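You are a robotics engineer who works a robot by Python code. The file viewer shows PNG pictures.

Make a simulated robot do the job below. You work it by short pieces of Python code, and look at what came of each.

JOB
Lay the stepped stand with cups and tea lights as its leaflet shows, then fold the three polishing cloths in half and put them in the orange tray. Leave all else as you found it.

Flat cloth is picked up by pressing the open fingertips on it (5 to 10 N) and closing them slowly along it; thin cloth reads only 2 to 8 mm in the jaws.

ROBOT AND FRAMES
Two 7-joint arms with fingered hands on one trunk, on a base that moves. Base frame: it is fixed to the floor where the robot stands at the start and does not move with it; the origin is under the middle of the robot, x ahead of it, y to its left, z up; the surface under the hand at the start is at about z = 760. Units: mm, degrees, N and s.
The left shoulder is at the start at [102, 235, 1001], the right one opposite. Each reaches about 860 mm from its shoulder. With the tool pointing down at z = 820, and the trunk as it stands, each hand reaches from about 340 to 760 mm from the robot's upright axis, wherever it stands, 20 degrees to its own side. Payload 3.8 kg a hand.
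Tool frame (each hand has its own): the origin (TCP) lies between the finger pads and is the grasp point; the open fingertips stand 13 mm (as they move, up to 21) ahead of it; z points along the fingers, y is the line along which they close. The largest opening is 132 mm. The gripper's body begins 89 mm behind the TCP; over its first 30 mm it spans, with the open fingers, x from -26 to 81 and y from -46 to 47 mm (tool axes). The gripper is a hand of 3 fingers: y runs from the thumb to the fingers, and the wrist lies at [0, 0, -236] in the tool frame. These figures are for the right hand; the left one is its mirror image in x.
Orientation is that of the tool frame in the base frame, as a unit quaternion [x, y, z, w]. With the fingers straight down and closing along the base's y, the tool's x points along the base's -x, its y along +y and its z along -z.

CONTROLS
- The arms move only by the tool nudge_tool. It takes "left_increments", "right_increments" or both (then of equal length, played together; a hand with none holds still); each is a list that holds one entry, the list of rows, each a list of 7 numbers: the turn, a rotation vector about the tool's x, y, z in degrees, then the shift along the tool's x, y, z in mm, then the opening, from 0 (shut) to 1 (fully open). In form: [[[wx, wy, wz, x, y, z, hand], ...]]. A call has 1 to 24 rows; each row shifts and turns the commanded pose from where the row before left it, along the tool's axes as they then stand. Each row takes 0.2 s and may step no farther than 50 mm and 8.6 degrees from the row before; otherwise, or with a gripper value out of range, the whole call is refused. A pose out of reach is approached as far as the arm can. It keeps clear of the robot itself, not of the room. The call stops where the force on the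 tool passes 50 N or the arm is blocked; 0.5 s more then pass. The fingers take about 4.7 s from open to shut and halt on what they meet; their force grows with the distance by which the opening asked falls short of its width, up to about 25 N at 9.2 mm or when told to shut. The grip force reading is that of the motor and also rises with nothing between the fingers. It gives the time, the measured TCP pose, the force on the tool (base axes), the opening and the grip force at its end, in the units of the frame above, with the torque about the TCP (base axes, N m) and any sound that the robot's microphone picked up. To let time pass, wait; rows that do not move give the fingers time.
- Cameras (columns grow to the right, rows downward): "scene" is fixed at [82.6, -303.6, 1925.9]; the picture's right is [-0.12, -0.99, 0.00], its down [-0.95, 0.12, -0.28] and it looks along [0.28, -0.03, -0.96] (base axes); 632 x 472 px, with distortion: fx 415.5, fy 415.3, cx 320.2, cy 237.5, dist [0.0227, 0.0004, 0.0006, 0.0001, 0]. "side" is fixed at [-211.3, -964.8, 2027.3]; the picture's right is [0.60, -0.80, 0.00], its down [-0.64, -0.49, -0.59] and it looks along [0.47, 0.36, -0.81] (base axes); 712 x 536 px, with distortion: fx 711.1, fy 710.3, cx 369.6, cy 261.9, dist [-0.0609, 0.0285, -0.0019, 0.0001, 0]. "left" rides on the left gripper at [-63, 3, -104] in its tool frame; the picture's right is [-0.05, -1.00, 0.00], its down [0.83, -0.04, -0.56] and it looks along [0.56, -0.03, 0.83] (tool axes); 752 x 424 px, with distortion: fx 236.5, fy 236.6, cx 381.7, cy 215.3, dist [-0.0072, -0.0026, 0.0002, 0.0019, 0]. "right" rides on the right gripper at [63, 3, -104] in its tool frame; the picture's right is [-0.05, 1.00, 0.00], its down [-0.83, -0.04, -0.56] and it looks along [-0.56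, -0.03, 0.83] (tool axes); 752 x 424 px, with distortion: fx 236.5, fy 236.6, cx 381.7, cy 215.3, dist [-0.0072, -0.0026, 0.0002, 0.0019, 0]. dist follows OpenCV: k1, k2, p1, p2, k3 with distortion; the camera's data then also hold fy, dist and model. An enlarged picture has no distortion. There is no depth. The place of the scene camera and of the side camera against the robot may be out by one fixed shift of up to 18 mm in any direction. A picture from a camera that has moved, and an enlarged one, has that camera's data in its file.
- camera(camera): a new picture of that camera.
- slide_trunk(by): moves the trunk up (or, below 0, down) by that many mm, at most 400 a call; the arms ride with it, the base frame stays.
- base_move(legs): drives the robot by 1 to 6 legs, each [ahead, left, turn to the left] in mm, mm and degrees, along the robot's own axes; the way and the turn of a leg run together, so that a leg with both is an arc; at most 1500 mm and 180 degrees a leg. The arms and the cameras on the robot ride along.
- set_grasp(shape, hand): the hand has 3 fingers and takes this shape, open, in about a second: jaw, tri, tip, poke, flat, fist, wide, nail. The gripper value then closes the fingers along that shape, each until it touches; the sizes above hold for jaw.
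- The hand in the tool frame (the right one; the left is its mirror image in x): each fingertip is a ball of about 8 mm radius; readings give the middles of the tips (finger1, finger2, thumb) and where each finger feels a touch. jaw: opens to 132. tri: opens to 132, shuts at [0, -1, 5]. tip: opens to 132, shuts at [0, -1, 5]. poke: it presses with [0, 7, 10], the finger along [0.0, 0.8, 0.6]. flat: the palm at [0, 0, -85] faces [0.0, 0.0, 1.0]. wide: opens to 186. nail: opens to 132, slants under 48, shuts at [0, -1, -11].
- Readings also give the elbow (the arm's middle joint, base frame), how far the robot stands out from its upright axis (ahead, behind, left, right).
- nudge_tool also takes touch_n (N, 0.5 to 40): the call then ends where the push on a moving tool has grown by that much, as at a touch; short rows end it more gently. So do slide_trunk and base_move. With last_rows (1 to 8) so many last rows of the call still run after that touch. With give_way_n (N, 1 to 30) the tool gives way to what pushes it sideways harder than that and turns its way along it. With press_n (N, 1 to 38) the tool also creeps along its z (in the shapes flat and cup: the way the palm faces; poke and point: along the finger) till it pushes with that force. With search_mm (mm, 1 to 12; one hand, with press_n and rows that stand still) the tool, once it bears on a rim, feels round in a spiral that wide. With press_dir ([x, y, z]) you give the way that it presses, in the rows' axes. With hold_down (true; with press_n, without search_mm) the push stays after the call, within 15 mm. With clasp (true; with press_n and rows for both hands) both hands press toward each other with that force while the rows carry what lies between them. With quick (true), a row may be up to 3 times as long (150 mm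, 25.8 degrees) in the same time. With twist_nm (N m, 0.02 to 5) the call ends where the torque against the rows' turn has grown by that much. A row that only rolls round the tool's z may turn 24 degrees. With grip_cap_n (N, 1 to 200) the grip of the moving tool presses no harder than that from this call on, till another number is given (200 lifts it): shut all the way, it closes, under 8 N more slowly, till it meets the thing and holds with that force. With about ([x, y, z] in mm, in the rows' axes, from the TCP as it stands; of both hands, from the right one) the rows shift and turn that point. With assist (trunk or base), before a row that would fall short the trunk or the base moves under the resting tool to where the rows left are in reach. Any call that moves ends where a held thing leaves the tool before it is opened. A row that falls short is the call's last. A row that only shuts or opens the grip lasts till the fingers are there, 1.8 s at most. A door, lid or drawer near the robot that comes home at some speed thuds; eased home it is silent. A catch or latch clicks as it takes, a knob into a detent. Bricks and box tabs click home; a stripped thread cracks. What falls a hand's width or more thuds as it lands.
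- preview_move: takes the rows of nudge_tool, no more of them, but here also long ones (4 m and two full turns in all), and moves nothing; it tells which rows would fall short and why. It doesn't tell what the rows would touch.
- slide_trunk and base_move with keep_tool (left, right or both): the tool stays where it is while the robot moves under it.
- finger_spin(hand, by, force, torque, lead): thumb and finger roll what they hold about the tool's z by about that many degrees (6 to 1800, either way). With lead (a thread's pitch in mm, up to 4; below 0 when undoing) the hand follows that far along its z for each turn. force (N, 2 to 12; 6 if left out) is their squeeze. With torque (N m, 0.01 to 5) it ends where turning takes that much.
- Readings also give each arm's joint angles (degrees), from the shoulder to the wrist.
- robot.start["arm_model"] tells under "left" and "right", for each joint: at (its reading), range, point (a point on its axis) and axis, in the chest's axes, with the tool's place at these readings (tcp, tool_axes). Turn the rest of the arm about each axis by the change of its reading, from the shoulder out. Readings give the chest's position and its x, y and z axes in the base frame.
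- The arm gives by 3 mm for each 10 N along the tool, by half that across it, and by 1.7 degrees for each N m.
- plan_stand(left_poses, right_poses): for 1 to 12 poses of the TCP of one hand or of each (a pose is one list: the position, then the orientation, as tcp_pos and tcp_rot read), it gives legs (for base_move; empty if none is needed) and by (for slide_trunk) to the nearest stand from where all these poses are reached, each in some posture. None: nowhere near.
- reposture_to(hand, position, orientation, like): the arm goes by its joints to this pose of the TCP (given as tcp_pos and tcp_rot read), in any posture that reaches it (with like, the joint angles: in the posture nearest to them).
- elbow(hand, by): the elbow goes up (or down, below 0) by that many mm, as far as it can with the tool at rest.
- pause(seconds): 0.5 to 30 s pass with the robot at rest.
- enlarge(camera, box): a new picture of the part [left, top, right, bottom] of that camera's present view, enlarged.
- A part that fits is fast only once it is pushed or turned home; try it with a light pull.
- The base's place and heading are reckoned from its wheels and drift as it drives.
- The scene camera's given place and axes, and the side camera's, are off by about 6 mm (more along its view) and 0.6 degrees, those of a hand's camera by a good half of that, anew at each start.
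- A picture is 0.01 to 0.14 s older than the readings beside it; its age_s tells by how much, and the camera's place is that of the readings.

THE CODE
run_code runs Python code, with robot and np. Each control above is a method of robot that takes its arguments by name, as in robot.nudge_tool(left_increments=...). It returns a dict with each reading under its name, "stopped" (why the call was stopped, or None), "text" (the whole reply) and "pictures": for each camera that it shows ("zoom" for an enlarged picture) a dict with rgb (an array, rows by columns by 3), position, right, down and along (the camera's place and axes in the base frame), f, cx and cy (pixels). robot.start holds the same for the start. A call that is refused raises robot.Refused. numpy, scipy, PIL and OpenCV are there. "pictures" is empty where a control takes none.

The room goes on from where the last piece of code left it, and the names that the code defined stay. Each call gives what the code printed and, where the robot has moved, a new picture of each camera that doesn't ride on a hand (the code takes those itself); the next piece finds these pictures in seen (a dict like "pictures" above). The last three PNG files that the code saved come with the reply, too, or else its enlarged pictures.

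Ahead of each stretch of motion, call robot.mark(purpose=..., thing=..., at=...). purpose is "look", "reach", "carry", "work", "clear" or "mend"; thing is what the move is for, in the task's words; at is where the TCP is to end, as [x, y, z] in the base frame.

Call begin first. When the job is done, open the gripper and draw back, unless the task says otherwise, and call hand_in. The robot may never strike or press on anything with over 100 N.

Request:
begin()

```text
The code runs in /workdir/runs/start0.
time_s: 0.0
left_tcp_pos: [409.2, 288.0, 887.9]
left_tcp_rot: [0.004, 1.0, 0.0, -0.002]
left_ft_force: [0.0, 0.0, 0.0]
left_wrist_torque: [0.0, 0.0, 0.0]
left_opening: 131.9
left_gripper_force: 0.0
left_shape: jaw
left_fingertips: [[-12.3, 74.0, 4.9], [11.0, 74.0, 4.8], [-0.2, -74.9, 4.3]]
left_joint angles: [108.1, 97.4, -53.9, 125.7, -69.6, 97.7, -32.5]
left_elbow: [231.1, 523.1, 1074.9]
right_tcp_pos: [436.6, -46.9, 969.6]
right_tcp_rot: [-0.002, 1.0, -0.001, 0.003]
right_ft_force: [0.0, 0.0, 0.0]
right_wrist_torque: [0.0, 0.0, 0.0]
right_opening: 131.9
right_gripper_force: 0.0
right_shape: jaw
right_fingertips: [[11.9, 74.3, 4.8], [-11.5, 74.6, 5.2], [-0.8, -75.5, 3.5]]
right_joint angles: [144.7, 55.6, -76.7, 104.4, 117.7, -96.6, -7.5]
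right_elbow: [372.0, -334.9, 1157.9]
trunk travel left (down, up): [-299.0, 182.0]
robot x, y, heading: [-0.4, 2.6, 0.2]
stands out: [500.0, 290.0, 590.0, 390.0]
chest position: [55.1, -0.1, 1001.0]
chest axes: [[0.8428, 0.0, -0.5382], [0.0, 1.0, 0.0], [0.5382, 0.0, 0.8428]]
at 0 s; pictures: scene, side
```

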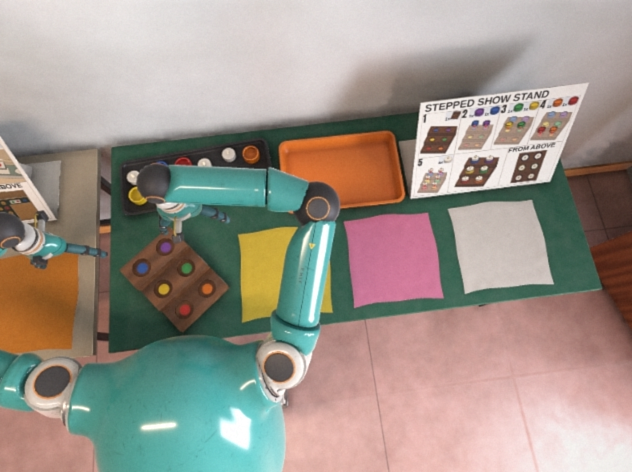

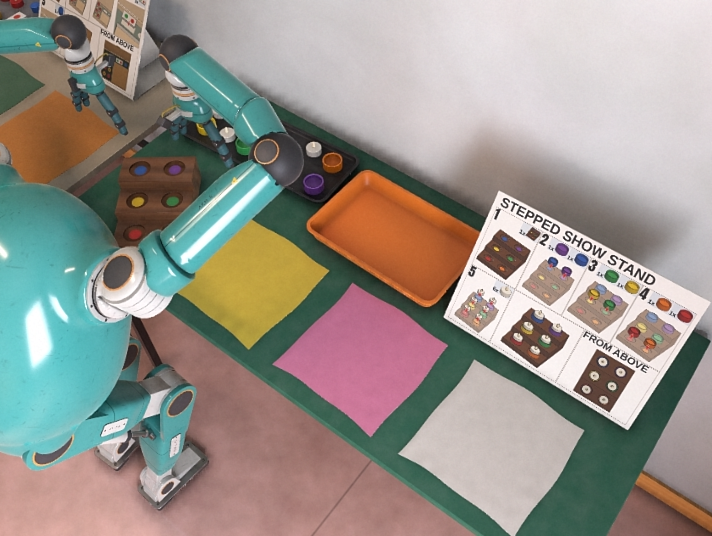

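```python
from PIL import Image
import cv2
def save(p,name):
    Image.fromarray(p['rgb']).save(name)
r=robot.enlarge(camera='side',box=[430,180,712,440]); print(r['text']); z=r['pictures']['zoom']; print({k:(v if k!='rgb' else v.shape) for k,v in z.items()}); save(z,'a.png')
r=robot.enlarge(camera='scene',box=[400,70,600,210]); save(r['pictures']['zoom'],'b.png')
r=robot.enlarge(camera='scene',box=[100,130,300,340]); save(r['pictures']['zoom'],'c.png')
print(robot.start.keys()); print(robot.start['arm_model'])
```

```text
2.04 times; it has an f, cx and cy of its own
{'position': array([-211.3, -964.8, 2027.3]), 'right': array([ 0.6017, -0.7987,  0.    ]), 'down': array([-0.6444, -0.4854, -0.5909]), 'along': array([ 0.472 ,  0.3555, -0.8067]), 'f': 1449.0, 'cx': -59.4, 'cy': 168.4, 'age_s': 0.103, 'rgb': (539, 712, 3)}
dict_keys(['stopped', 'text', 'time_s', 'left_tcp_pos', 'left_tcp_rot', 'left_ft_force', 'left_wrist_torque', 'left_opening', 'left_gripper_force', 'left_shape', 'left_fingertips', 'left_joint angles', 'left_elbow', 'right_tcp_pos', 'right_tcp_rot', 'right_ft_force', 'right_wrist_torque', 'right_opening', 'right_gripper_force', 'right_shape', 'right_fingertips', 'right_joint angles', 'right_elbow', 'trunk travel left (down, up)', 'robot x, y, heading', 'stands out', 'chest position', 'chest axes', 'pictures', 'arm_model'])
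{'left': {'at': [108.1, 97.39, -53.92, 125.73, -69.58, 97.66, -32.46], 'range': [[-66.0, 170.0], [-23.0, 147.0], [-147.0, 147.0], [2.0, 144.0], [-164.0, 164.0], [-115.0, 115.0], [-172.0, 172.0]], 'point': [[20.0, 173.9, 0.0], [39.4, 235.0, 25.5], [55.0, 324.6, 58.6], [108.5, 522.5, 157.3], [157.7, 458.3, 215.6], [232.9, 288.1, 295.2], [262.3, 288.1, 248.7]], 'axis': [[0.0, -0.9553, -0.2955], [-0.3106, -0.2809, 0.9081], [-0.1617, -0.9258, -0.3417], [0.8026, 0.0781, -0.5914], [-0.3716, 0.8409, -0.3934], [0.7173, 0.5291, 0.4534], [-0.5346, 0.0005, 0.8451]], 'slides': [False, False, False, False, False, False, False], 'tcp': [359.3, 288.0, 95.5], 'tool_axes': [[-0.8451, 0.0091, -0.5346], [0.0079, 1.0, 0.0044], [0.5346, -0.0005, -0.8451]]}, 'right': {'at': [144.71, 55.56, -76.71, 104.36, 117.74, -96.57, -7.52], 'range': [[-66.0, 170.0], [-23.0, 147.0], [-147.0, 147.0], [2.0, 144.0], [-164.0, 164.0], [-115.0, 115.0], [-172.0, 172.0]], 'point': [[20.0, -173.9, 0.0], [31.8, -232.0, 35.4], [75.6, -271.0, 112.3], [182.6, -335.2, 302.7], [200.9, -246.2, 343.8], [209.8, -46.7, 376.9], [239.8, -46.8, 330.8]], 'axis': [[0.0, -0.9553, 0.2955], [0.8163, -0.1707, -0.5519], [0.4529, -0.4039, 0.7948], [-0.8768, -0.0405, 0.4791], [0.044, 0.9855, 0.1637], [0.8318, -0.1268, 0.5403], [0.5446, -0.0011, -0.8387]], 'slides': [False, False, False, False, False, False, False], 'tcp': [338.5, -47.0, 178.7], 'tool_axes': [[-0.8387, -0.0041, -0.5446], [-0.0029, 1.0, -0.0032], [0.5446, -0.0011, -0.8387]]}}
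at 0 s; pictures: a.png, b.png, c.png
```

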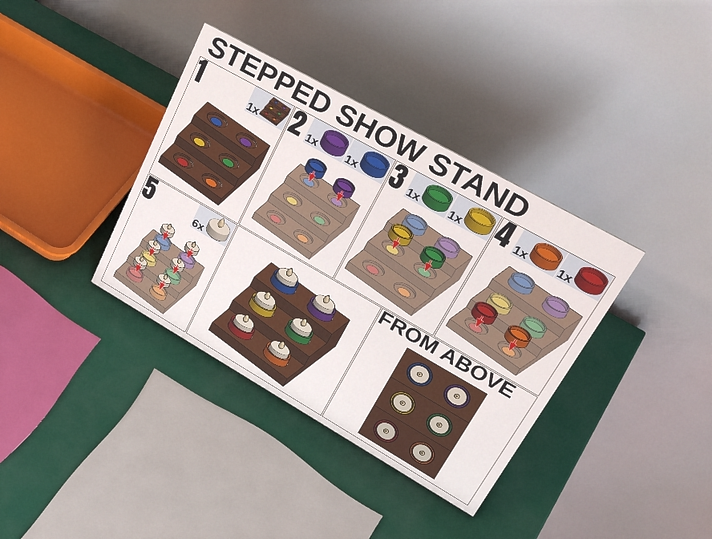

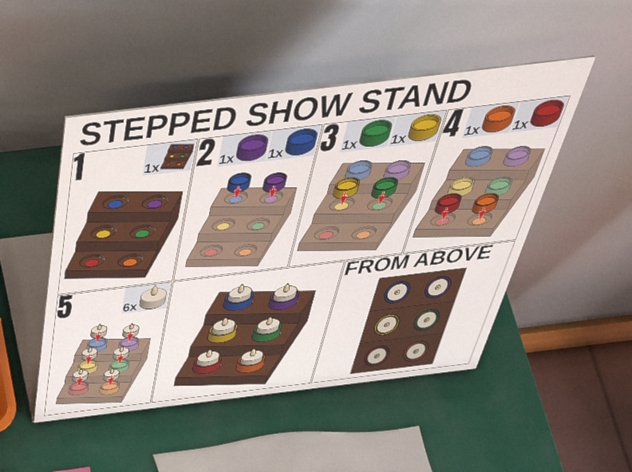

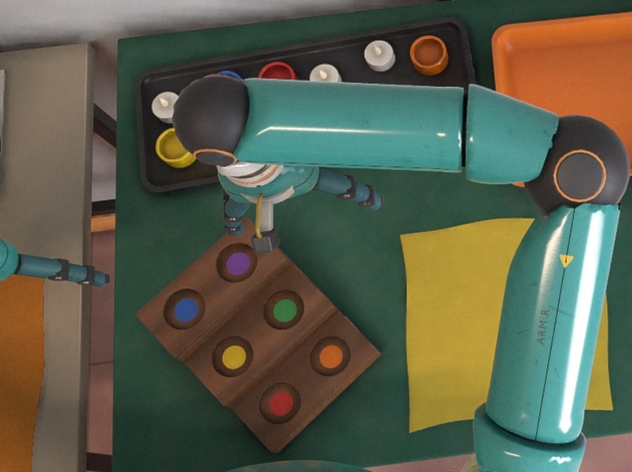

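```python
r=robot.camera(camera='right'); R0=r['pictures']['right']; save(R0,'a.png'); print({k:(v if k!='rgb' else v.shape) for k,v in R0.items()})
r=robot.camera(camera='left'); L0=r['pictures']['left']; save(L0,'b.png'); print({k:(v if k!='rgb' else v.shape) for k,v in L0.items()})
r=robot.enlarge(camera='side',box=[100,80,380,270]); save(r['pictures']['zoom'],'c.png')
print({k:(v if k!='rgb' else v.shape) for k,v in robot.start['pictures']['scene'].items()})
```

```text
{'position': array([ 372.1,  -42.7, 1071.6]), 'right': array([ 4.760e-02,  9.989e-01, -2.000e-04]), 'down': array([ 0.8269, -0.0394,  0.5609]), 'along': array([ 0.5603, -0.0268, -0.8278]), 'f': 236.5, 'cx': 381.7, 'cy': 215.3, 'fy': 236.6, 'dist': array([-0.0072, -0.0026,  0.0002,  0.0019,  0.    ]), 'model': 'radial', 'age_s': 0.045, 'rgb': (424, 752, 3)}
{'position': array([473.3, 291.1, 991.5]), 'right': array([ 4.320e-02, -9.991e-01, -1.000e-04]), 'down': array([-0.8282, -0.0359,  0.5593]), 'along': array([-0.5588, -0.0241, -0.8289]), 'f': 236.5, 'cx': 381.7, 'cy': 215.3, 'fy': 236.6, 'dist': array([-0.0072, -0.0026,  0.0002,  0.0019,  0.    ]), 'model': 'radial', 'age_s': 0.038, 'rgb': (424, 752, 3)}
{'position': array([  82.6, -303.6, 1925.9]), 'right': array([-0.1219, -0.9925,  0.    ]), 'down': array([-0.9535,  0.1171, -0.2779]), 'along': array([ 0.2758, -0.0339, -0.9606]), 'f': 415.5, 'cx': 320.2, 'cy': 237.5, 'fy': 415.3, 'dist': array([0.0227, 0.0004, 0.0006, 0.0001, 0.    ]), 'model': 'radial', 'age_s': 0.107, 'rgb': (472, 632, 3)}
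at 0 s; pictures: a.png, b.png, c.png
```

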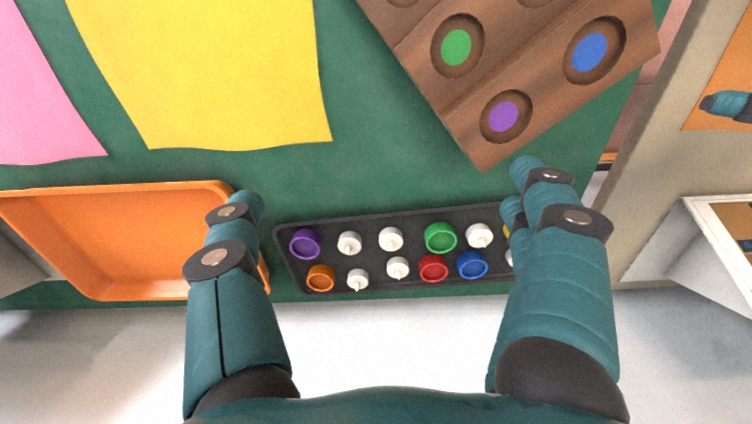

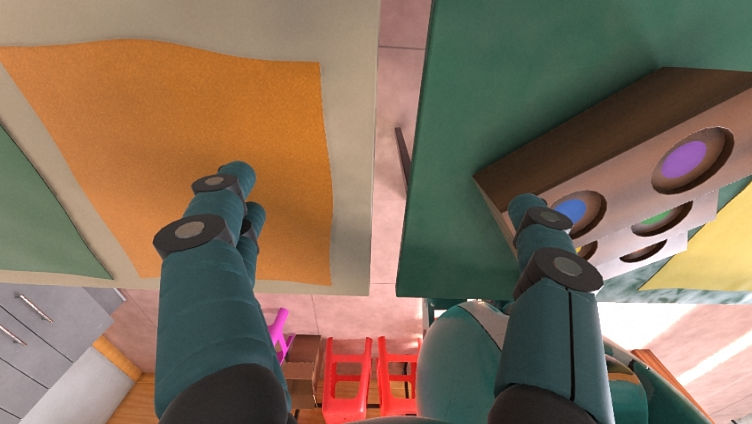

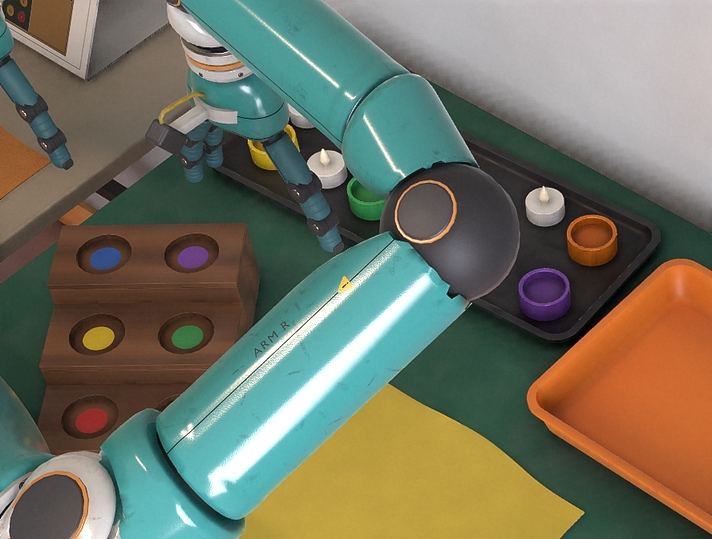

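```python
from scipy.spatial.transform import Rotation as Rot
def ray(p,u,v):
    fy=p.get('fy',p['f'])
    if 'dist' in p and p['dist'] is not None:
        K=np.array([[p['f'],0,p['cx']],[0,fy,p['cy']],[0,0,1.]])
        xy=cv2.undistortPoints(np.array([[[u,v]]],float),K,np.array(p['dist'],float))[0,0]
    else: xy=[(u-p['cx'])/p['f'],(v-p['cy'])/fy]
    d=np.array(p['along'])+xy[0]*np.array(p['right'])+xy[1]*np.array(p['down'])
    return np.array(p['position'],float),d/np.linalg.norm(d)
def onz(p,u,v,z):
    o,d=ray(p,u,v); return o+d*(z-o[2])/d[2]
def proj(p,X):
    X=np.atleast_2d(np.array(X,float))-p['position']
    c=np.stack([X@p['right'],X@p['down'],X@p['along']],1)
    x=c[:,0]/c[:,2]; y=c[:,1]/c[:,2]
    if 'dist' in p and p['dist'] is not None:
        k1,k2,p1,p2,k3=p['dist']; r2=x*x+y*y; f=1+k1*r2+k2*r2**2+k3*r2**3
        x,y=x*f+2*p1*x*y+p2*(r2+2*x*x), y*f+p1*(r2+2*y*y)+2*p2*x*y
    return np.stack([p['cx']+p['f']*x,p['cy']+p.get('fy',p['f'])*y],1)
def tri(*obs):
    A=np.zeros((3,3)); b=np.zeros(3); rs=[]
    for p,u,v in obs:
        o,d=ray(p,u,v); M=np.eye(3)-np.outer(d,d); A+=M; b+=M@o; rs.append((o,M))
    X=np.linalg.solve(A,b)
    return X.round(1),[round(float(np.linalg.norm(M@(X-o))),1) for o,M in rs]
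def zoom(cam,box,name=None):
    z=robot.enlarge(camera=cam,box=list(box))['pictures']['zoom']
    if name: save(z,name)
    return z
np.set_printoptions(suppress=True,precision=1,linewidth=160)
Z1=zoom('scene',[112,220,242,340],'a.png')
Z2=zoom('side',[100,140,230,260],'b.png')
Z3=zoom('right',[260,185,540,305],'c.png')
for z in (Z1,Z2,Z3): print(z['rgb'].shape,z['f'])
```

```text
(472, 632, 3) 1638.6
(539, 712, 3) 3160.9
(421, 752, 3) 633.0
at 0 s; pictures: a.png, b.png, c.png
```

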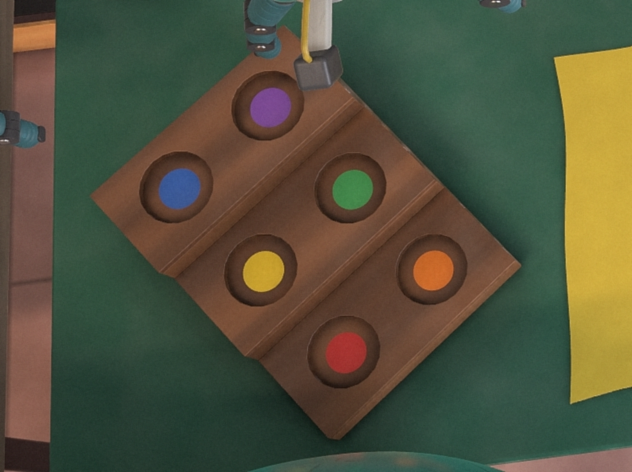

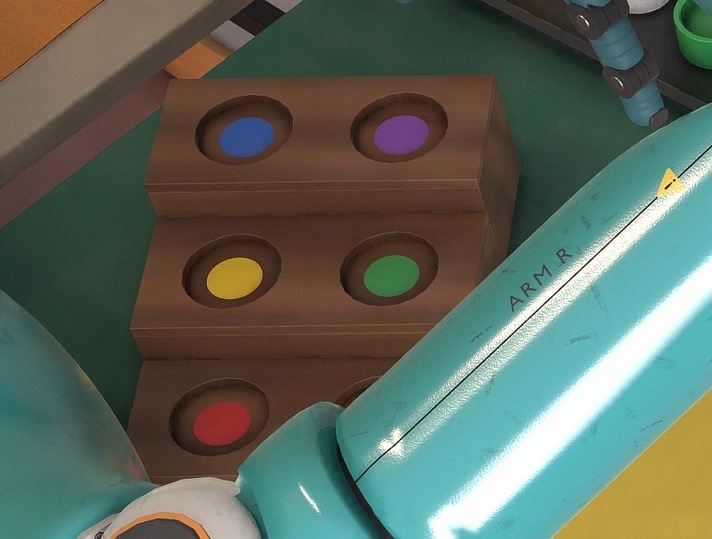

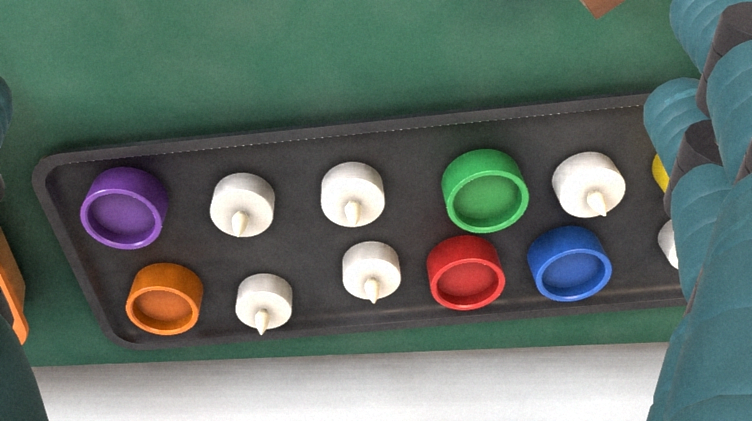

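```python
Z4=zoom('right',[400,0,680,180],'a.png')
Z5=zoom('left',[460,60,752,290],'b.png')
def blob(p,u,v,tol=40,rad=60):
    im=cv2.GaussianBlur(p['rgb'].astype(np.float32),(3,3),0)
    c=im[int(v)-2:int(v)+3,int(u)-2:int(u)+3].reshape(-1,3).mean(0)
    m=(np.linalg.norm(im-c,axis=2)<tol).astype(np.uint8)
    n,l=cv2.connectedComponents(m); k=l[int(v),int(u)]
    cs,_=cv2.findContours((l==k).astype(np.uint8),cv2.RETR_EXTERNAL,cv2.CHAIN_APPROX_NONE)
    e=cv2.fitEllipse(max(cs,key=len))
    return e
D1=dict(blue=(179,189),purple=(270,107),yellow=(263,271),green=(352,189),red=(346,353),orange=(433,270))
D2=dict(blue=(247,137),purple=(401,134),yellow=(234,278),green=(392,275),red=(222,423))
E1={k:blob(Z1,*v) for k,v in D1.items()}; E2={k:blob(Z2,*v) for k,v in D2.items()}
for k in E2:
    print(k,np.round(E1[k][0],1),np.round(E1[k][1],1),np.round(E2[k][0],1),np.round(E2[k][1],1),tri((Z1,*E1[k][0]),(Z2,*E2[k][0])))
```

```text
blue [179.1 188.2] [36.5 41.1] [246.3 136.6] [36.  54.1] (array([370.3, 134.5, 843.7]), [2.7, 2.7])
purple [270.  107.1] [36.  40.5] [400.9 134.3] [36.4 53.6] (array([419.9,  73.2, 842.4]), [2.6, 2.6])
yellow [263. 271.] [36.6 40.7] [234.  277.9] [38.  55.1] (array([311.7,  87.9, 819.7]), [2.6, 2.6])
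green [352.3 189.2] [37.2 40.7] [391.1 275.5] [39.3 55.4] (array([361.2,  26.4, 818.7]), [2.4, 2.4])
red [345.5 351.9] [37.9 41.8] [221.8 422.9] [40.8 57.2] (array([253.7,  41.5, 795.9]), [2.4, 2.4])
at 0 s; pictures: a.png, b.png
```

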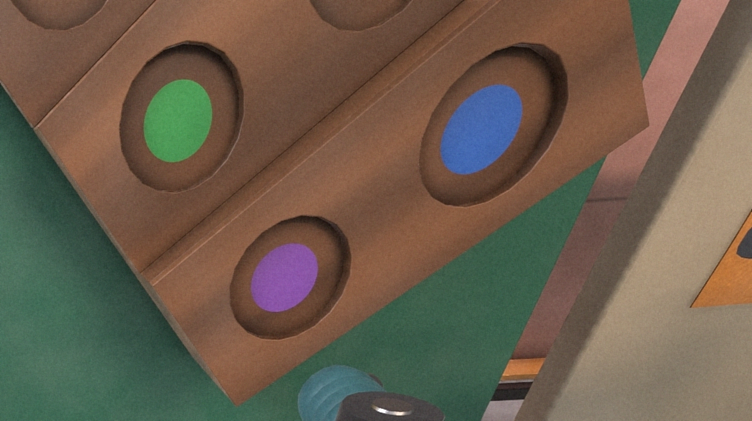

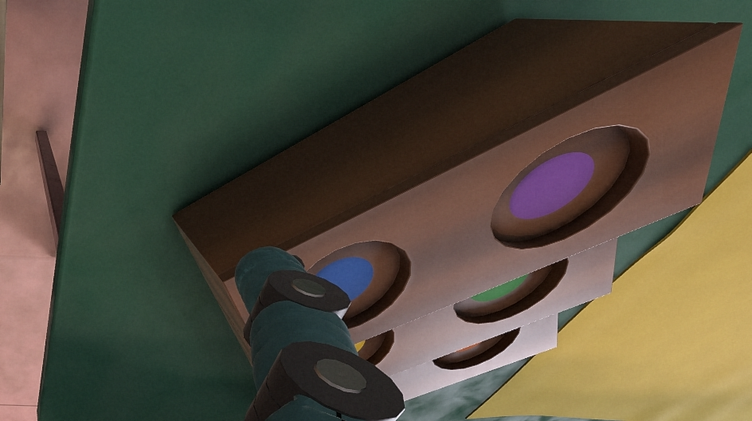

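```python
E4={k:blob(Z4,*v) for k,v in dict(green=(178,121),purple=(285,278),blue=(481,129)).items()}
E5={k:blob(Z5,*v,tol=30) for k,v in dict(purple=(552,185)).items()}
print(E4,E5)
print('R-L purple',tri((Z4,*E4['purple'][0]),(Z5,*E5['purple'][0])))
for k in E4:
    print(k,'R-scene',tri((Z4,*E4[k][0]),(Z1,*E1[k][0])),'R-side',tri((Z4,*E4[k][0]),(Z2,*E2[k][0])))
print('corner top',tri((Z4,238,405),(Z5,741,23)), tri((Z2,495,75),(Z5,741,23)), tri((Z2,495,75),(Z4,238,405)))
print('corner top left',tri((Z4,649,124),(Z2,170,79),(Z1,91,197)))
print('bottom corner',tri((Z5,513,20),(Z2,521,176)),onz(Z5,513,20,760),onz(Z5,173,216,760))
ZS1=zoom('scene',[112,130,282,225],'a.png')
ZS2=zoom('side',[270,115,370,205],'b.png')
ZS3=zoom('side',[165,85,265,175],'c.png')
```

```text
{'green': ((177.51025390625, 120.20487976074219), (63.99517059326172, 83.50050354003906), 20.426700592041016), 'purple': ((284.16845703125, 277.22210693359375), (55.014305114746094, 74.23755645751953), 41.8317985534668), 'blue': ((480.96856689453125, 129.0663299560547), (61.174171447753906, 100.32820129394531), 38.48611831665039)} {'purple': ((551.6528930664062, 185.0552520751953), (44.04290008544922, 94.83157348632812), 55.74016189575195)}
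R-L purple (array([424.4,  71.8, 830.7]), [1.9, 1.9])
green R-scene (array([368.1,  34.4, 783.4]), [3.3, 3.3]) R-side (array([366.6,  24.8, 816.6]), [3.2, 3.2])
purple R-scene (array([438.9,  98.3, 773.5]), [0.2, 0.2]) R-side (array([419.9,  63.7, 850.5]), [2.5, 2.5])
blue R-scene (array([378. , 151.4, 804. ]), [0.2, 0.2]) R-side (array([375.5, 131.7, 838.9]), [4.9, 4.9])
corner top (array([480. ,  60.5, 836.6]), [1.7, 1.7]) (array([480.3,  65.8, 840.5]), [2.2, 2.2]) (array([472.4,  51.1, 857.6]), [0.3, 0.3])
corner top left (array([377. , 199.3, 832.5]), [5.7, 6.6, 5.1])
bottom corner (array([478.4,  63.5, 767.7]), [1.2, 1.2]) [477.4  56.4 760. ] [371.7 190.  760. ]
at 0 s; pictures: a.png, b.png, c.png
```

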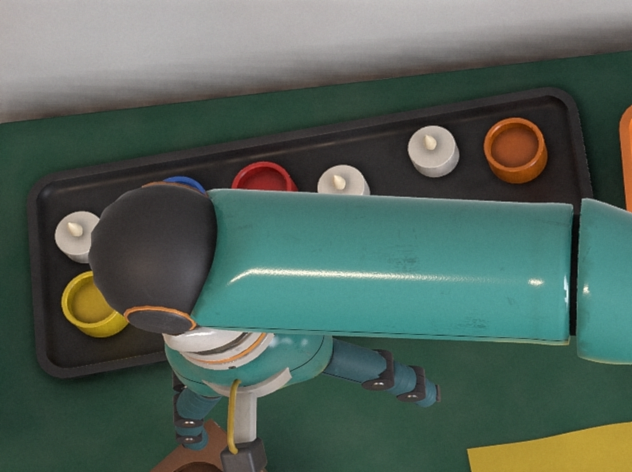

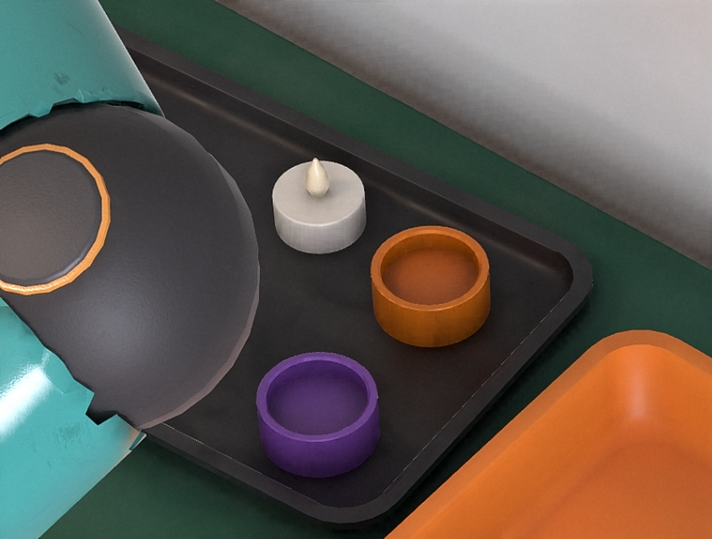

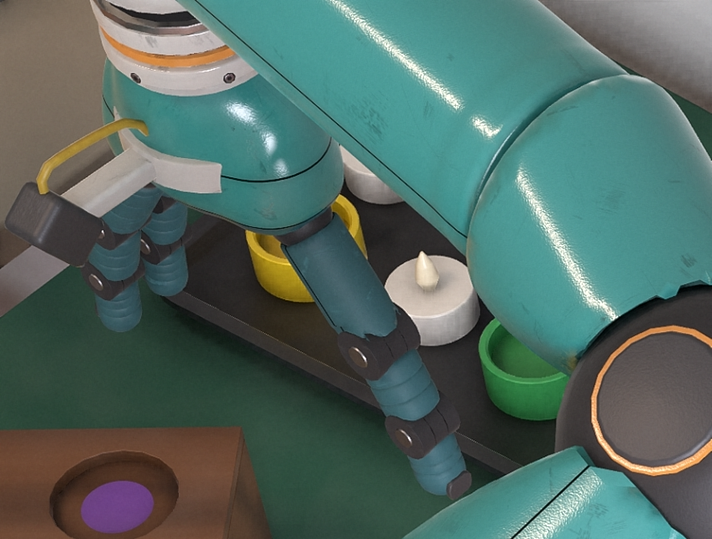

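```python
from scipy.optimize import least_squares
from scipy.ndimage import map_coordinates, gaussian_filter
from scipy.spatial import ConvexHull
def circ(c,r,n=72,ax=None):
    t=np.arange(n)*2*np.pi/n
    if ax is None: a,b=np.array([1.,0,0]),np.array([0,1.,0])
    else:
        a=np.cross([0,1.,0],ax); a/=np.linalg.norm(a); b=np.cross(ax,a)
    return np.array(c,float)+r*(np.outer(np.cos(t),a)+np.outer(np.sin(t),b))
def outline(p,c,r,h,n=72,ax=None):
    # c: centre of the top circle
    a=np.array([0,0,1.]) if ax is None else np.array(ax)
    P=proj(p,circ(c,r,n,ax))
    if h>0: P=np.vstack([P,proj(p,circ(np.array(c)-a*h,r,n,ax))])
    return P[ConvexHull(P).vertices]
def resample(P,n):
    Q=np.vstack([P,P[:1]]); s=np.r_[0,np.cumsum(np.linalg.norm(np.diff(Q,axis=0),axis=1))]
    t=np.linspace(0,s[-1],n,endpoint=False)
    X=np.stack([np.interp(t,s,Q[:,0]),np.interp(t,s,Q[:,1])],1)
    T=np.roll(X,-1,0)-np.roll(X,1,0); T/=np.linalg.norm(T,axis=1)[:,None]
    N=np.stack([T[:,1],-T[:,0]],1)
    if np.mean(np.sum(N*(X-X.mean(0)),1))<0: N=-N
    return X,N
def sdist(P,Q):
    # signed distance of points Q to convex polygon P (outside positive)
    E=np.roll(P,-1,0)-P; N=np.stack([E[:,1],-E[:,0]],1); N/=np.linalg.norm(N,axis=1)[:,None]+1e-12
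    if np.mean(np.sum(N*(P-P.mean(0)),1))<0: N=-N
    return ((Q@N.T)-np.sum(N*P,1)).max(1)
def edges(p,P,w,n=90,minc=4,keep=None):
    if '_im' not in p: p['_im']=gaussian_filter(p['rgb'].astype(np.float32),(1,1,0))
    im=p['_im']; X,N=resample(P,n); s=np.arange(-w-1,w+1.01,0.25); out=[]
    for x,nn in zip(X,N):
        q=x+np.outer(s,nn)
        if q[:,0].min()<1 or q[:,1].min()<1 or q[:,0].max()>im.shape[1]-2 or q[:,1].max()>im.shape[0]-2: continue
        pr=np.stack([map_coordinates(im[:,:,k],[q[:,1],q[:,0]],order=1) for k in range(3)],1)
        g=np.linalg.norm(pr[8:]-pr[:-8],axis=1)/2; i=int(np.argmax(g))
        if g[i]<minc or i==0 or i==len(g)-1: continue
        if keep is not None and not keep(q[i+4],pr[max(i-6,0)],pr[min(i+14,len(pr)-1)]): continue
        out.append(q[i+4])
    return np.array(out).reshape(-1,2)
def fitcyl(p,x0,free,ws=(8,4,2.5),keep=None,minc=4,n=90):
    # x0: x,y,ztop,r,h
    x=np.array(x0,float); free=list(free)
    for w in ws:
        Q=edges(p,outline(p,x[:3],x[3],x[4]),w,keep=keep,minc=minc,n=n)
        def f(v):
            y=x.copy(); y[free]=v; return sdist(outline(p,y[:3],y[3],y[4]),Q)
        s=least_squares(f,x[free],loss='cauchy',f_scale=max(0.6,w/5)); x[free]=s.x
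    res=f(s.x)
    return x,Q,(len(Q),int((abs(res)<1).sum()),round(float(np.median(abs(res))),2))
def draw(p,items,name=None,sc=1):
    im=p['rgb'].copy()
    if sc!=1: im=cv2.resize(im,None,fx=sc,fy=sc,interpolation=cv2.INTER_CUBIC)
    for it in items:
        if it[0]=='l': cv2.polylines(im,[np.round(((it[1]+.5)*sc-.5)*16).astype(np.int32)],True,it[2] if len(it)>2 else (0,255,255),1,cv2.LINE_AA,4)
        else:
            for q in it[1]: cv2.circle(im,tuple(int(a) for a in np.round(((q+.5)*sc-.5)*16)),20,it[2] if len(it)>2 else (255,0,0),-1,cv2.LINE_AA,4)
    if name: Image.fromarray(im).save(name)
    return im
its=[]
for nm,uv,zt,r,h in [('orange',(430,268),788,24,24),('purple',(318,396),788,24,24),('T4',(319,194),782,19,18)]:
    c=onz(ZS2,*uv,zt+5); x,Q,st=fitcyl(ZS2,[*c,r,h],[0,1,3,4]); print(nm,x,st)
    its+=[('l',outline(ZS2,x[:3],x[3],x[4])),('l',proj(ZS2,circ(x[:3],x[3]))),('p',Q)]
draw(ZS2,its,'a.png',1.5)
its=[]; F3={}
for nm,uv,zt,r,h in [('purple',(123,219),786,24,24),('orange',(163,307),786,24,24),('green',(486,200),786,24,24),('red',(466,281),786,24,24),('blue',(571,271),786,24,24),
   ('T1',(242,211),780,19,18),('T2',(352,200),780,19,18),('T3',(589,190),780,19,18),('T4',(263,307),780,19,18),('T5',(371,276),780,19,18)]:
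    c=onz(Z3,*uv,zt); x,Q,st=fitcyl(Z3,[*c,r,h],[0,1,3,4],ws=(6,3,2)); print(nm,x,st); F3[nm]=x
    its+=[('l',outline(Z3,x[:3],x[3],x[4])),('l',proj(Z3,circ(x[:3],x[3])))]
draw(Z3,its,'b.png',2)
```

```text
orange [ 700.7 -165.   793.    23.8   21. ] (89, 88, 0.21)
purple [ 619.3 -173.4  793.    23.8   21.3] (87, 85, 0.22)
T4 [710.7 -97.8 787.   18.9  15.9] (89, 88, 0.21)
purple [ 624.7 -180.1  786.    24.    21.6] (89, 88, 0.23)
orange [ 707.6 -171.3  786.    24.2   21.5] (90, 90, 0.22)
green [621.5  39.5 786.   23.9  21.5] (89, 88, 0.21)
red [691.5  33.1 786.   24.   25.4] (66, 62, 0.24)
blue [686.3 100.7 786.   23.9  21.3] (89, 88, 0.13)
T1 [ 628.2 -108.1  780.    19.2   16.3] (90, 90, 0.23)
T2 [622.9 -39.9 780.   19.1  16.1] (90, 90, 0.06)
T3 [622.2 103.1 780.   19.   16.4] (89, 89, 0.07)
T4 [ 717.1 -104.   780.    19.2   16.4] (87, 86, 0.23)
T5 [689.9 -29.2 780.   19.2  16.4] (88, 87, 0.07)
at 0 s; pictures: a.png, b.png
```

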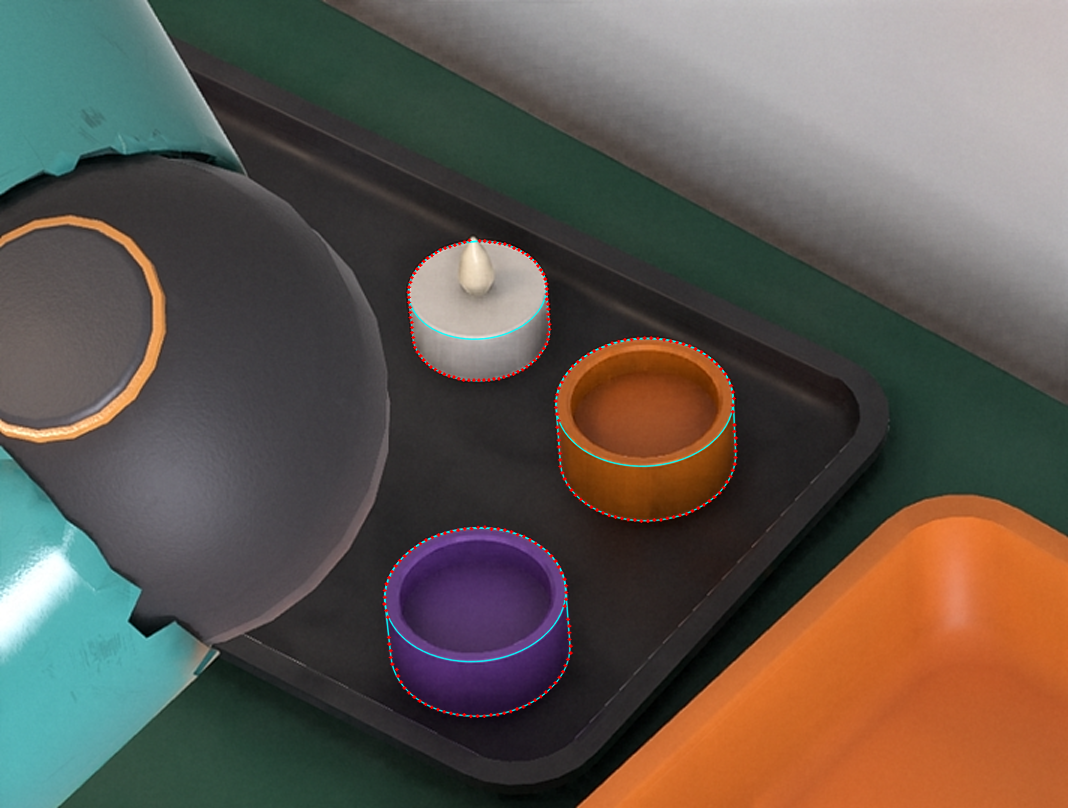

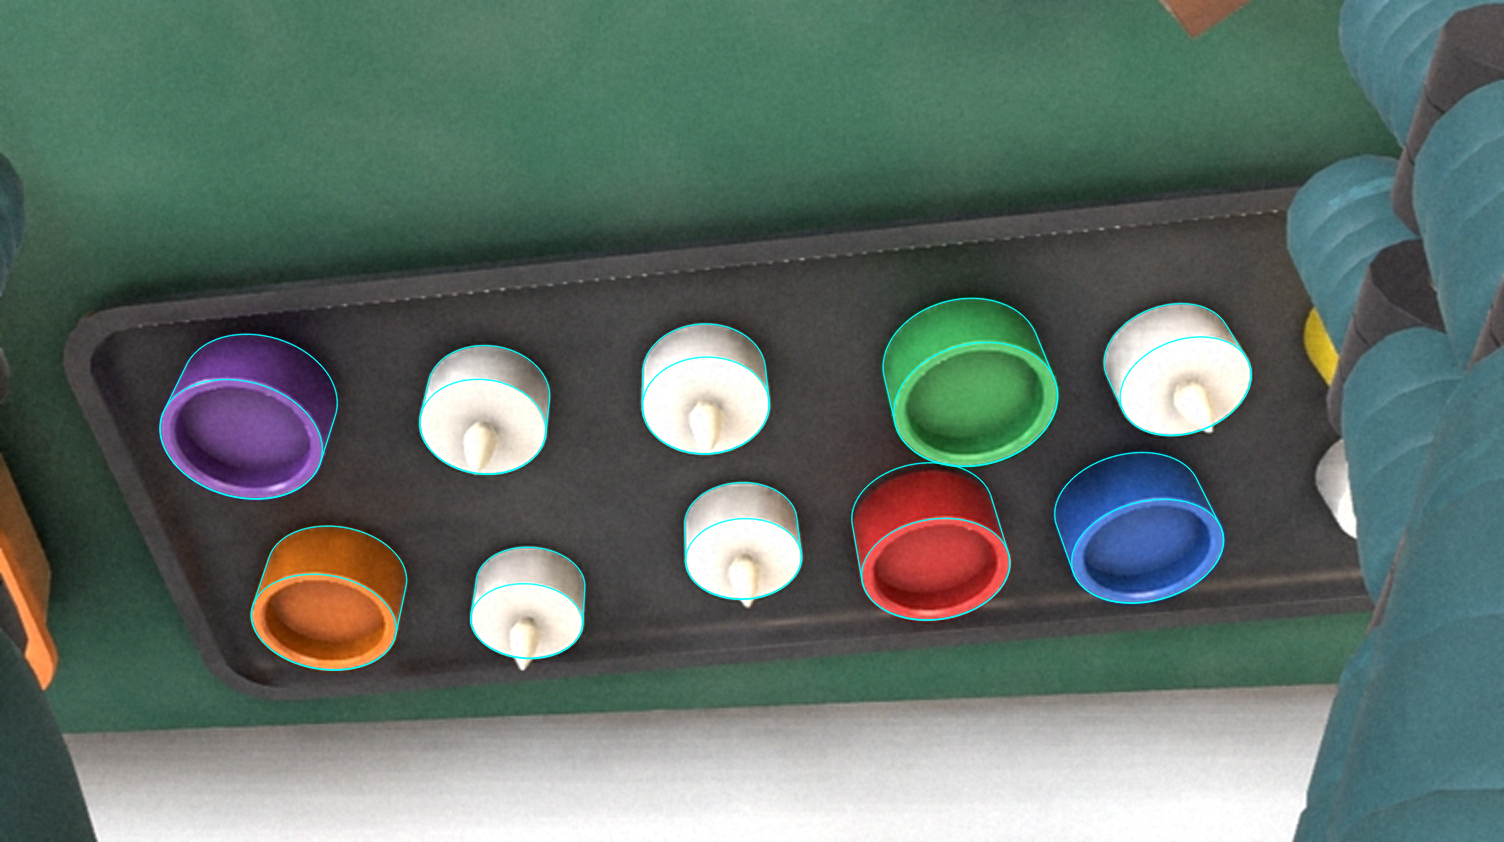

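```python
zc=zoom('side',[318,147,348,177]); 
x=np.array([700.7,-165,793,23.8,21]); x,Q,st=fitcyl(zc,x,[0,1,3,4],ws=(12,6,4),minc=2); print(x,st)
xi,Qi,st=fitcyl(zc,[*x[:3],20,0],[0,1,3],ws=(12,6,4),minc=1); print(xi,st)
its=[('l',proj(zc,circ(xi[:3],xi[3]))),('l',proj(zc,circ(xi[:3]-[0,0,10],xi[3])),(255,255,0))]
a=draw(zc,its); Image.fromarray(np.hstack([a,zc['rgb']])).save('a.png')
# pockets
its=[]
for nm,X in [('blue',(370.3,134.5,843.7)),('purple',(419.9,73.2,842.4)),('yellow',(311.7,87.9,819.7)),('green',(361.2,26.4,818.7)),('red',(253.7,41.5,795.9))]:
    d,_,st0=fitcyl(Z2,[*onz(Z2,*E2[nm][0],X[2]),14,0],[0,1,3],ws=(4,2))
    x,Q,st=fitcyl(Z2,[d[0],d[1],d[2]+6,25,0],[0,1,3],ws=(6,4,2),minc=2)
    o,dd=ray(Z2,*proj(Z2,x[:3])[0]); 
    # height at which the rim centre is above the dot
    t=np.dot(d[:2]-o[:2],dd[:2])/np.dot(dd[:2],dd[:2]); c=o+t*dd
    print(nm,'dot',d[:4],'rim',x[:4],st,'depth',round(c[2]-d[2],1))
    its+=[('l',proj(Z2,circ(x[:3],x[3])))]
draw(Z2,its,'b.png',1.5)
for nm,X in [('blue',(377,135,831)),('purple',(424,72,831)),('green',(367,26,807))]:
    d,_,st0=fitcyl(Z4,[*onz(Z4,*E4[nm][0],X[2]),14,0],[0,1,3],ws=(4,2))
    x,Q,st=fitcyl(Z4,[d[0],d[1],d[2]+6,25,0],[0,1,3],ws=(8,4,2),minc=2)
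    print(nm,d[:4],x[:4],st)
d,_,st0=fitcyl(Z5,[*onz(Z5,*E5['purple'][0],831),14,0],[0,1,3],ws=(4,2))
x,Q,st=fitcyl(Z5,[d[0],d[1],d[2]+6,25,0],[0,1,3],ws=(8,4,2),minc=2); print('L',d,x,st)
```

```text
[ 700.5 -165.3  793.    23.9   21. ] (90, 88, 0.22)
[ 700.1 -165.7  793.    20.     0. ] (90, 89, 0.24)
blue dot [372.8 133.6 843.7  13.9] rim [372.3 132.8 849.7  24.6] (90, 90, 0.24) depth 5.2
purple dot [422.3  72.5 842.4  13.9] rim [421.8  71.8 848.4  24.6] (90, 90, 0.24) depth 5.3
yellow dot [314.2  87.  819.7  13.9] rim [313.8  86.2 825.7  24.5] (90, 89, 0.24) depth 5.1
green dot [363.5  25.7 818.7  13.8] rim [363.   24.9 824.7  24.5] (90, 90, 0.25) depth 5.1
red dot [255.6  40.4 795.9  13.8] rim [255.3  39.6 801.9  24.5] (89, 88, 0.24) depth 5.1
blue [377.8 131.6 831.   13.7] [377.6 131.  837.   24.1] (90, 84, 0.45)
purple [426.6  71.  831.   13.7] [426.3  70.6 837.   24.2] (90, 90, 0.25)
green [369.4  25.  807.   13.7] [369.2  24.6 813.   24.2] (89, 89, 0.26)
L [422.   73.1 831.   13.8   0. ] [422.   73.7 837.   24.6   0. ] (90, 90, 0.24)
at 0 s; pictures: a.png, b.png
```

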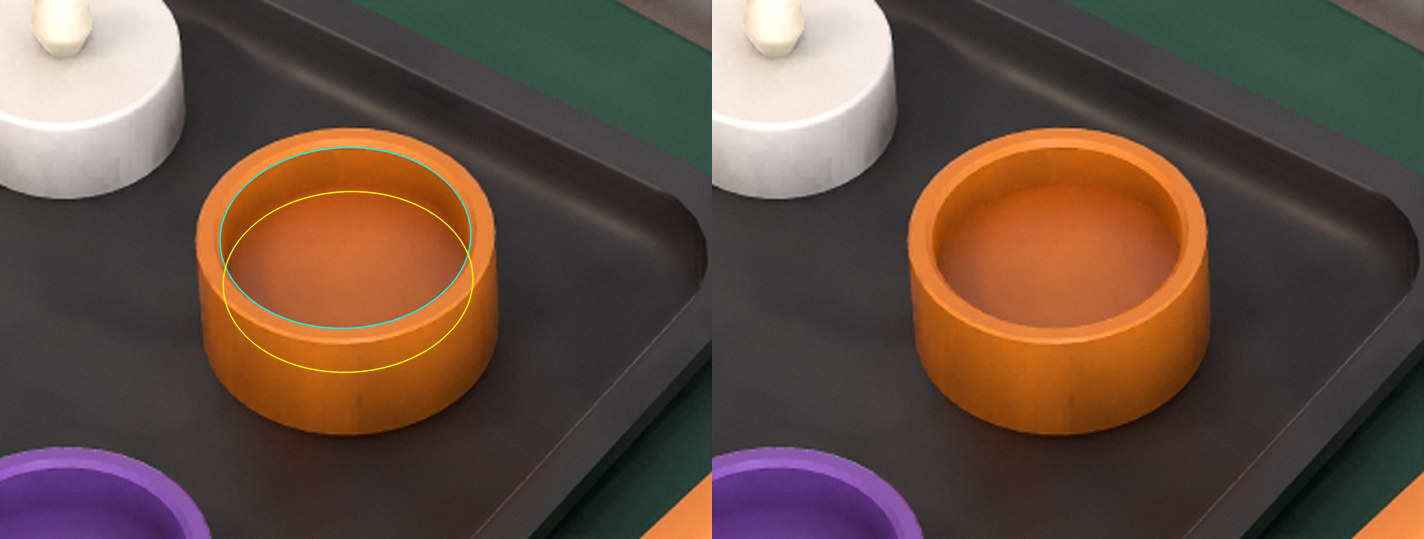

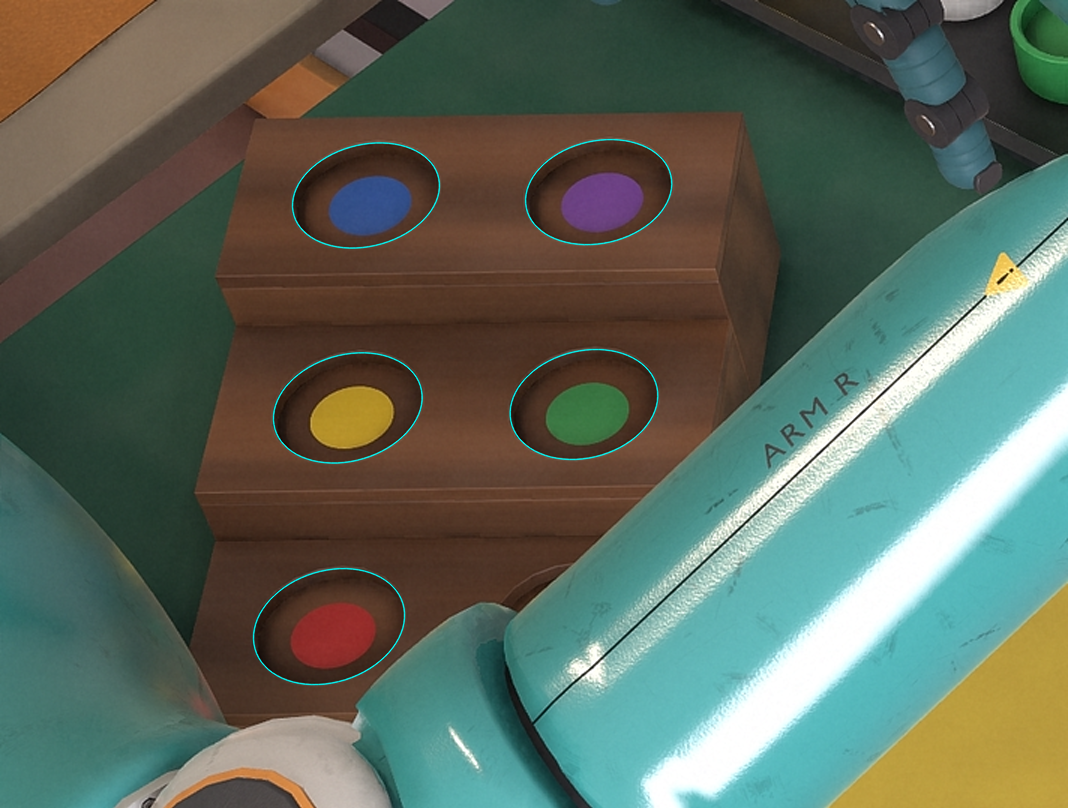

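```python
def Rdown(yaw=0,tilt=0,tiltdir=0):
    # tool down; yaw about base z; tilt: fingers lean toward base direction tiltdir
    R=Rot.from_euler('z',yaw,degrees=True)*Rot.from_quat([0,1,0,0])
    if tilt:
        a=np.radians(tiltdir); R=Rot.from_rotvec(np.radians(tilt)*np.array([np.sin(a),-np.cos(a),0]))*R
    return R
def P7(p,R): return [float(a) for a in p]+[float(a) for a in R.as_quat()]
OBJ=dict(purple=(623,-178),orange=(705,-169),green=(620,40),red=(690,34),blue=(685,101),T1=(627,-106),T2=(621,-38),T3=(621,104),T4=(714,-102),T5=(688,-28))
print('yellow',onz(ZS1,96,302,790),'T6',onz(ZS1,80,234,785),'orange',onz(ZS1,516,145,790),'T4',onz(ZS1,433,146,785))
OBJ['yellow']=(612,172); OBJ['T6']=(690,180)
POC=dict(blue=(376,133,831),purple=(425,72,831),yellow=(318,86,807),green=(367,25,807),red=(259,40,783),orange=(308,-21,783))
for h in ('right','left'):
  for k,v in POC.items():
    r=robot.plan_stand(**{h+'_poses':[P7([v[0],v[1],v[2]+20],Rdown(39))]}); print(h,'pocket',k,r['text'][:150])
  for k,v in OBJ.items():
    r=robot.plan_stand(**{h+'_poses':[P7([v[0],v[1],785],Rdown(39))]}); print(h,k,r['text'][:150])
```

```text
yellow [601.8 168.4 790. ] T6 [664.2 183.1 785. ] orange [ 697.5 -168.7  790. ] T4 [ 707.5 -101.2  785. ]
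right pocket blue legs: []
by: 0.0
right pocket purple legs: []
by: 0.0
right pocket yellow legs: []
by: 0.0
right pocket green legs: []
by: 0.0
right pocket red legs: []
by: 0.0
right pocket orange legs: []
by: 0.0
right purple legs: [[75.0, -75.0, 0.0]]
by: 100.0
right orange legs: [[0.0, -75.0, 0.0], [0.0, 0.0, 30.0]]
by: 0.0
right green legs: [[0.0, -75.0, 0.0], [0.0, 0.0, 30.0]]
by: 0.0
right red legs: [[0.0, -75.0, 0.0], [0.0, 0.0, 60.0]]
by: 0.0
right blue legs: [[0.0, -75.0, 0.0], [0.0, 0.0, 60.0]]
by: 0.0
right T1 legs: [[0.0, -75.0, 0.0], [0.0, 0.0, 15.0]]
by: 0.0
right T2 legs: [[75.0, -75.0, 0.0], [0.0, 0.0, 15.0]]
by: 100.0
right T3 legs: [[-75.0, 150.0, 0.0], [0.0, 0.0, 30.0]]
by: 0.0
right T4 legs: [[75.0, -75.0, 0.0], [0.0, 0.0, 30.0]]
by: 100.0
right T5 legs: [[75.0, -75.0, 0.0], [0.0, 0.0, 30.0]]
by: 100.0
right yellow legs: [[-75.0, 150.0, 0.0], [0.0, 0.0, 30.0]]
by: -100.0
right T6 legs: [[75.0, -75.0, 0.0], [0.0, 0.0, 60.0]]
by: 100.0
left pocket blue legs: []
by: 0.0
left pocket purple legs: []
by: 0.0
left pocket yellow legs: []
by: 0.0
left pocket green legs: []
by: 0.0
left pocket red legs: []
by: 0.0
left pocket orange legs: []
by: 0.0
left purple legs: [[150.0, -150.0, 0.0]]
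by: 100.0
left orange legs: [[150.0, -150.0, 0.0], [0.0, 0.0, -15.0]]
by: 100.0
left green legs: [[75.0, -75.0, 0.0]]
by: 100.0
left red legs: [[75.0, -75.0, 0.0], [0.0, 0.0, -15.0]]
by: 100.0
left blue legs: [[75.0, -75.0, 0.0], [0.0, 0.0, -15.0]]
by: 100.0
left T1 legs: [[0.0, -150.0, 0.0], [0.0, 0.0, -15.0]]
by: 0.0
left T2 legs: [[0.0, -75.0, 0.0], [0.0, 0.0, -15.0]]
by: 0.0
left T3 legs: [[75.0, -75.0, 0.0]]
by: 100.0
left T4 legs: [[75.0, -75.0, 0.0], [0.0, 0.0, -30.0]]
by: 100.0
left T5 legs: [[150.0, -150.0, 0.0]]
by: 100.0
left yellow legs: []
by: -100.0
left T6 legs: [[75.0, -75.0, 0.0], [0.0, 0.0, -15.0]]
by: 100.0
at 0 s; pictures: scene, side
```

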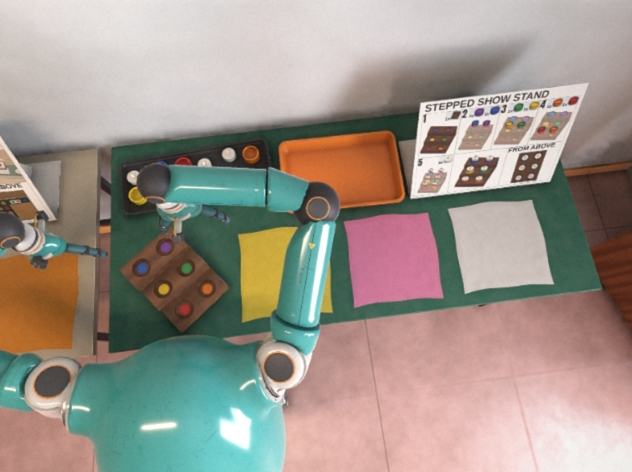

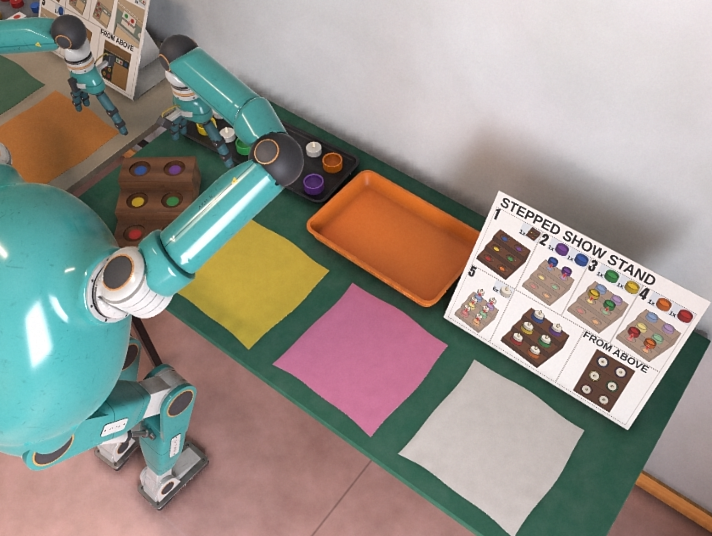

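```python
S=dict(robot.start)
def pose(h,s=None):
    s=S if s is None else s
    return np.array(s[h+'_tcp_pos'],float),Rot.from_quat(s[h+'_tcp_rot'])
def row(p0,R0,p1,R1,g):
    return [float(a) for a in (R0.inv()*R1).as_rotvec(degrees=True)]+[float(a) for a in R0.inv().apply(np.array(p1)-p0)]+[float(g)]
def prev(h,poses,g=0.5):
    p,R=pose(h); rows=[]
    for p1,R1 in poses:
        rows.append(row(p,R,p1,R1,g)); p,R=np.array(p1,float),R1
    return robot.preview_move(**{h+'_increments':[rows]})
for k in ['purple','orange','green','red','blue','T3','yellow']:
    v=OBJ[k]
    r=prev('right',[([v[0],v[1],860],Rdown(39)),([v[0],v[1],782],Rdown(39))]); print(k,r['text'])
```

```text
purple every row is in reach
right fingertips at the last pose, as now bent (base frame): [[568.0, -128.0, 777.0], [586.0, -113.0, 777.0], [671.0, -236.0, 778.0]]
orange every row is in reach
right fingertips at the last pose, as now bent (base frame): [[649.0, -119.0, 777.0], [668.0, -104.0, 777.0], [753.0, -227.0, 778.0]]
green every row is in reach
right fingertips at the last pose, as now bent (base frame): [[565.0, 90.0, 777.0], [583.0, 105.0, 777.0], [668.0, -18.0, 778.0]]
red right hand would fall short: row 1, 2 (row 1: the arm is stretched; short by 33.0 mm and 4.0 degrees; no clear posture reaches the last pose from here; it does with the base 100.0 mm ahead and 0.0 to the left; it does with the tool turned by [19.0, -23.0, 0.0] degrees about the base axes; with assist the robot looks for a place from which the rows are in reach)
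right fingertips at the last pose, as now bent (base frame): [[635.0, 84.0, 777.0], [653.0, 99.0, 777.0], [738.0, -24.0, 778.0]]
blue right hand would fall short: row 1, 2 (row 1: the arm is stretched; short by 61.0 mm and 8.0 degrees; no clear posture reaches the last pose from here; it does with the base 71.0 mm ahead and 71.0 to the left; it does with the tool turned by [19.0, -23.0, 0.0] degrees about the base axes; with assist the robot looks for a place from which the rows are in reach)
right fingertips at the last pose, as now bent (base frame): [[629.0, 151.0, 777.0], [648.0, 166.0, 777.0], [733.0, 43.0, 778.0]]
T3 every row is in reach
right fingertips at the last pose, as now bent (base frame): [[565.0, 154.0, 777.0], [584.0, 169.0, 777.0], [669.0, 46.0, 778.0]]
yellow right hand would fall short: row 1, 2 (row 1: the arm is stretched; short by 39.0 mm and 5.0 degrees; no clear posture reaches the last pose from here; it does with the base 100.0 mm ahead and 0.0 to the left; it does with the tool turned by [30.0, -3.0, 0.0] degrees about the base axes; with assist the robot looks for a place from which the rows are in reach)
right fingertips at the last pose, as now bent (base frame): [[556.0, 222.0, 777.0], [575.0, 237.0, 777.0], [660.0, 114.0, 778.0]]
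at 0 s; pictures: scene, side
```

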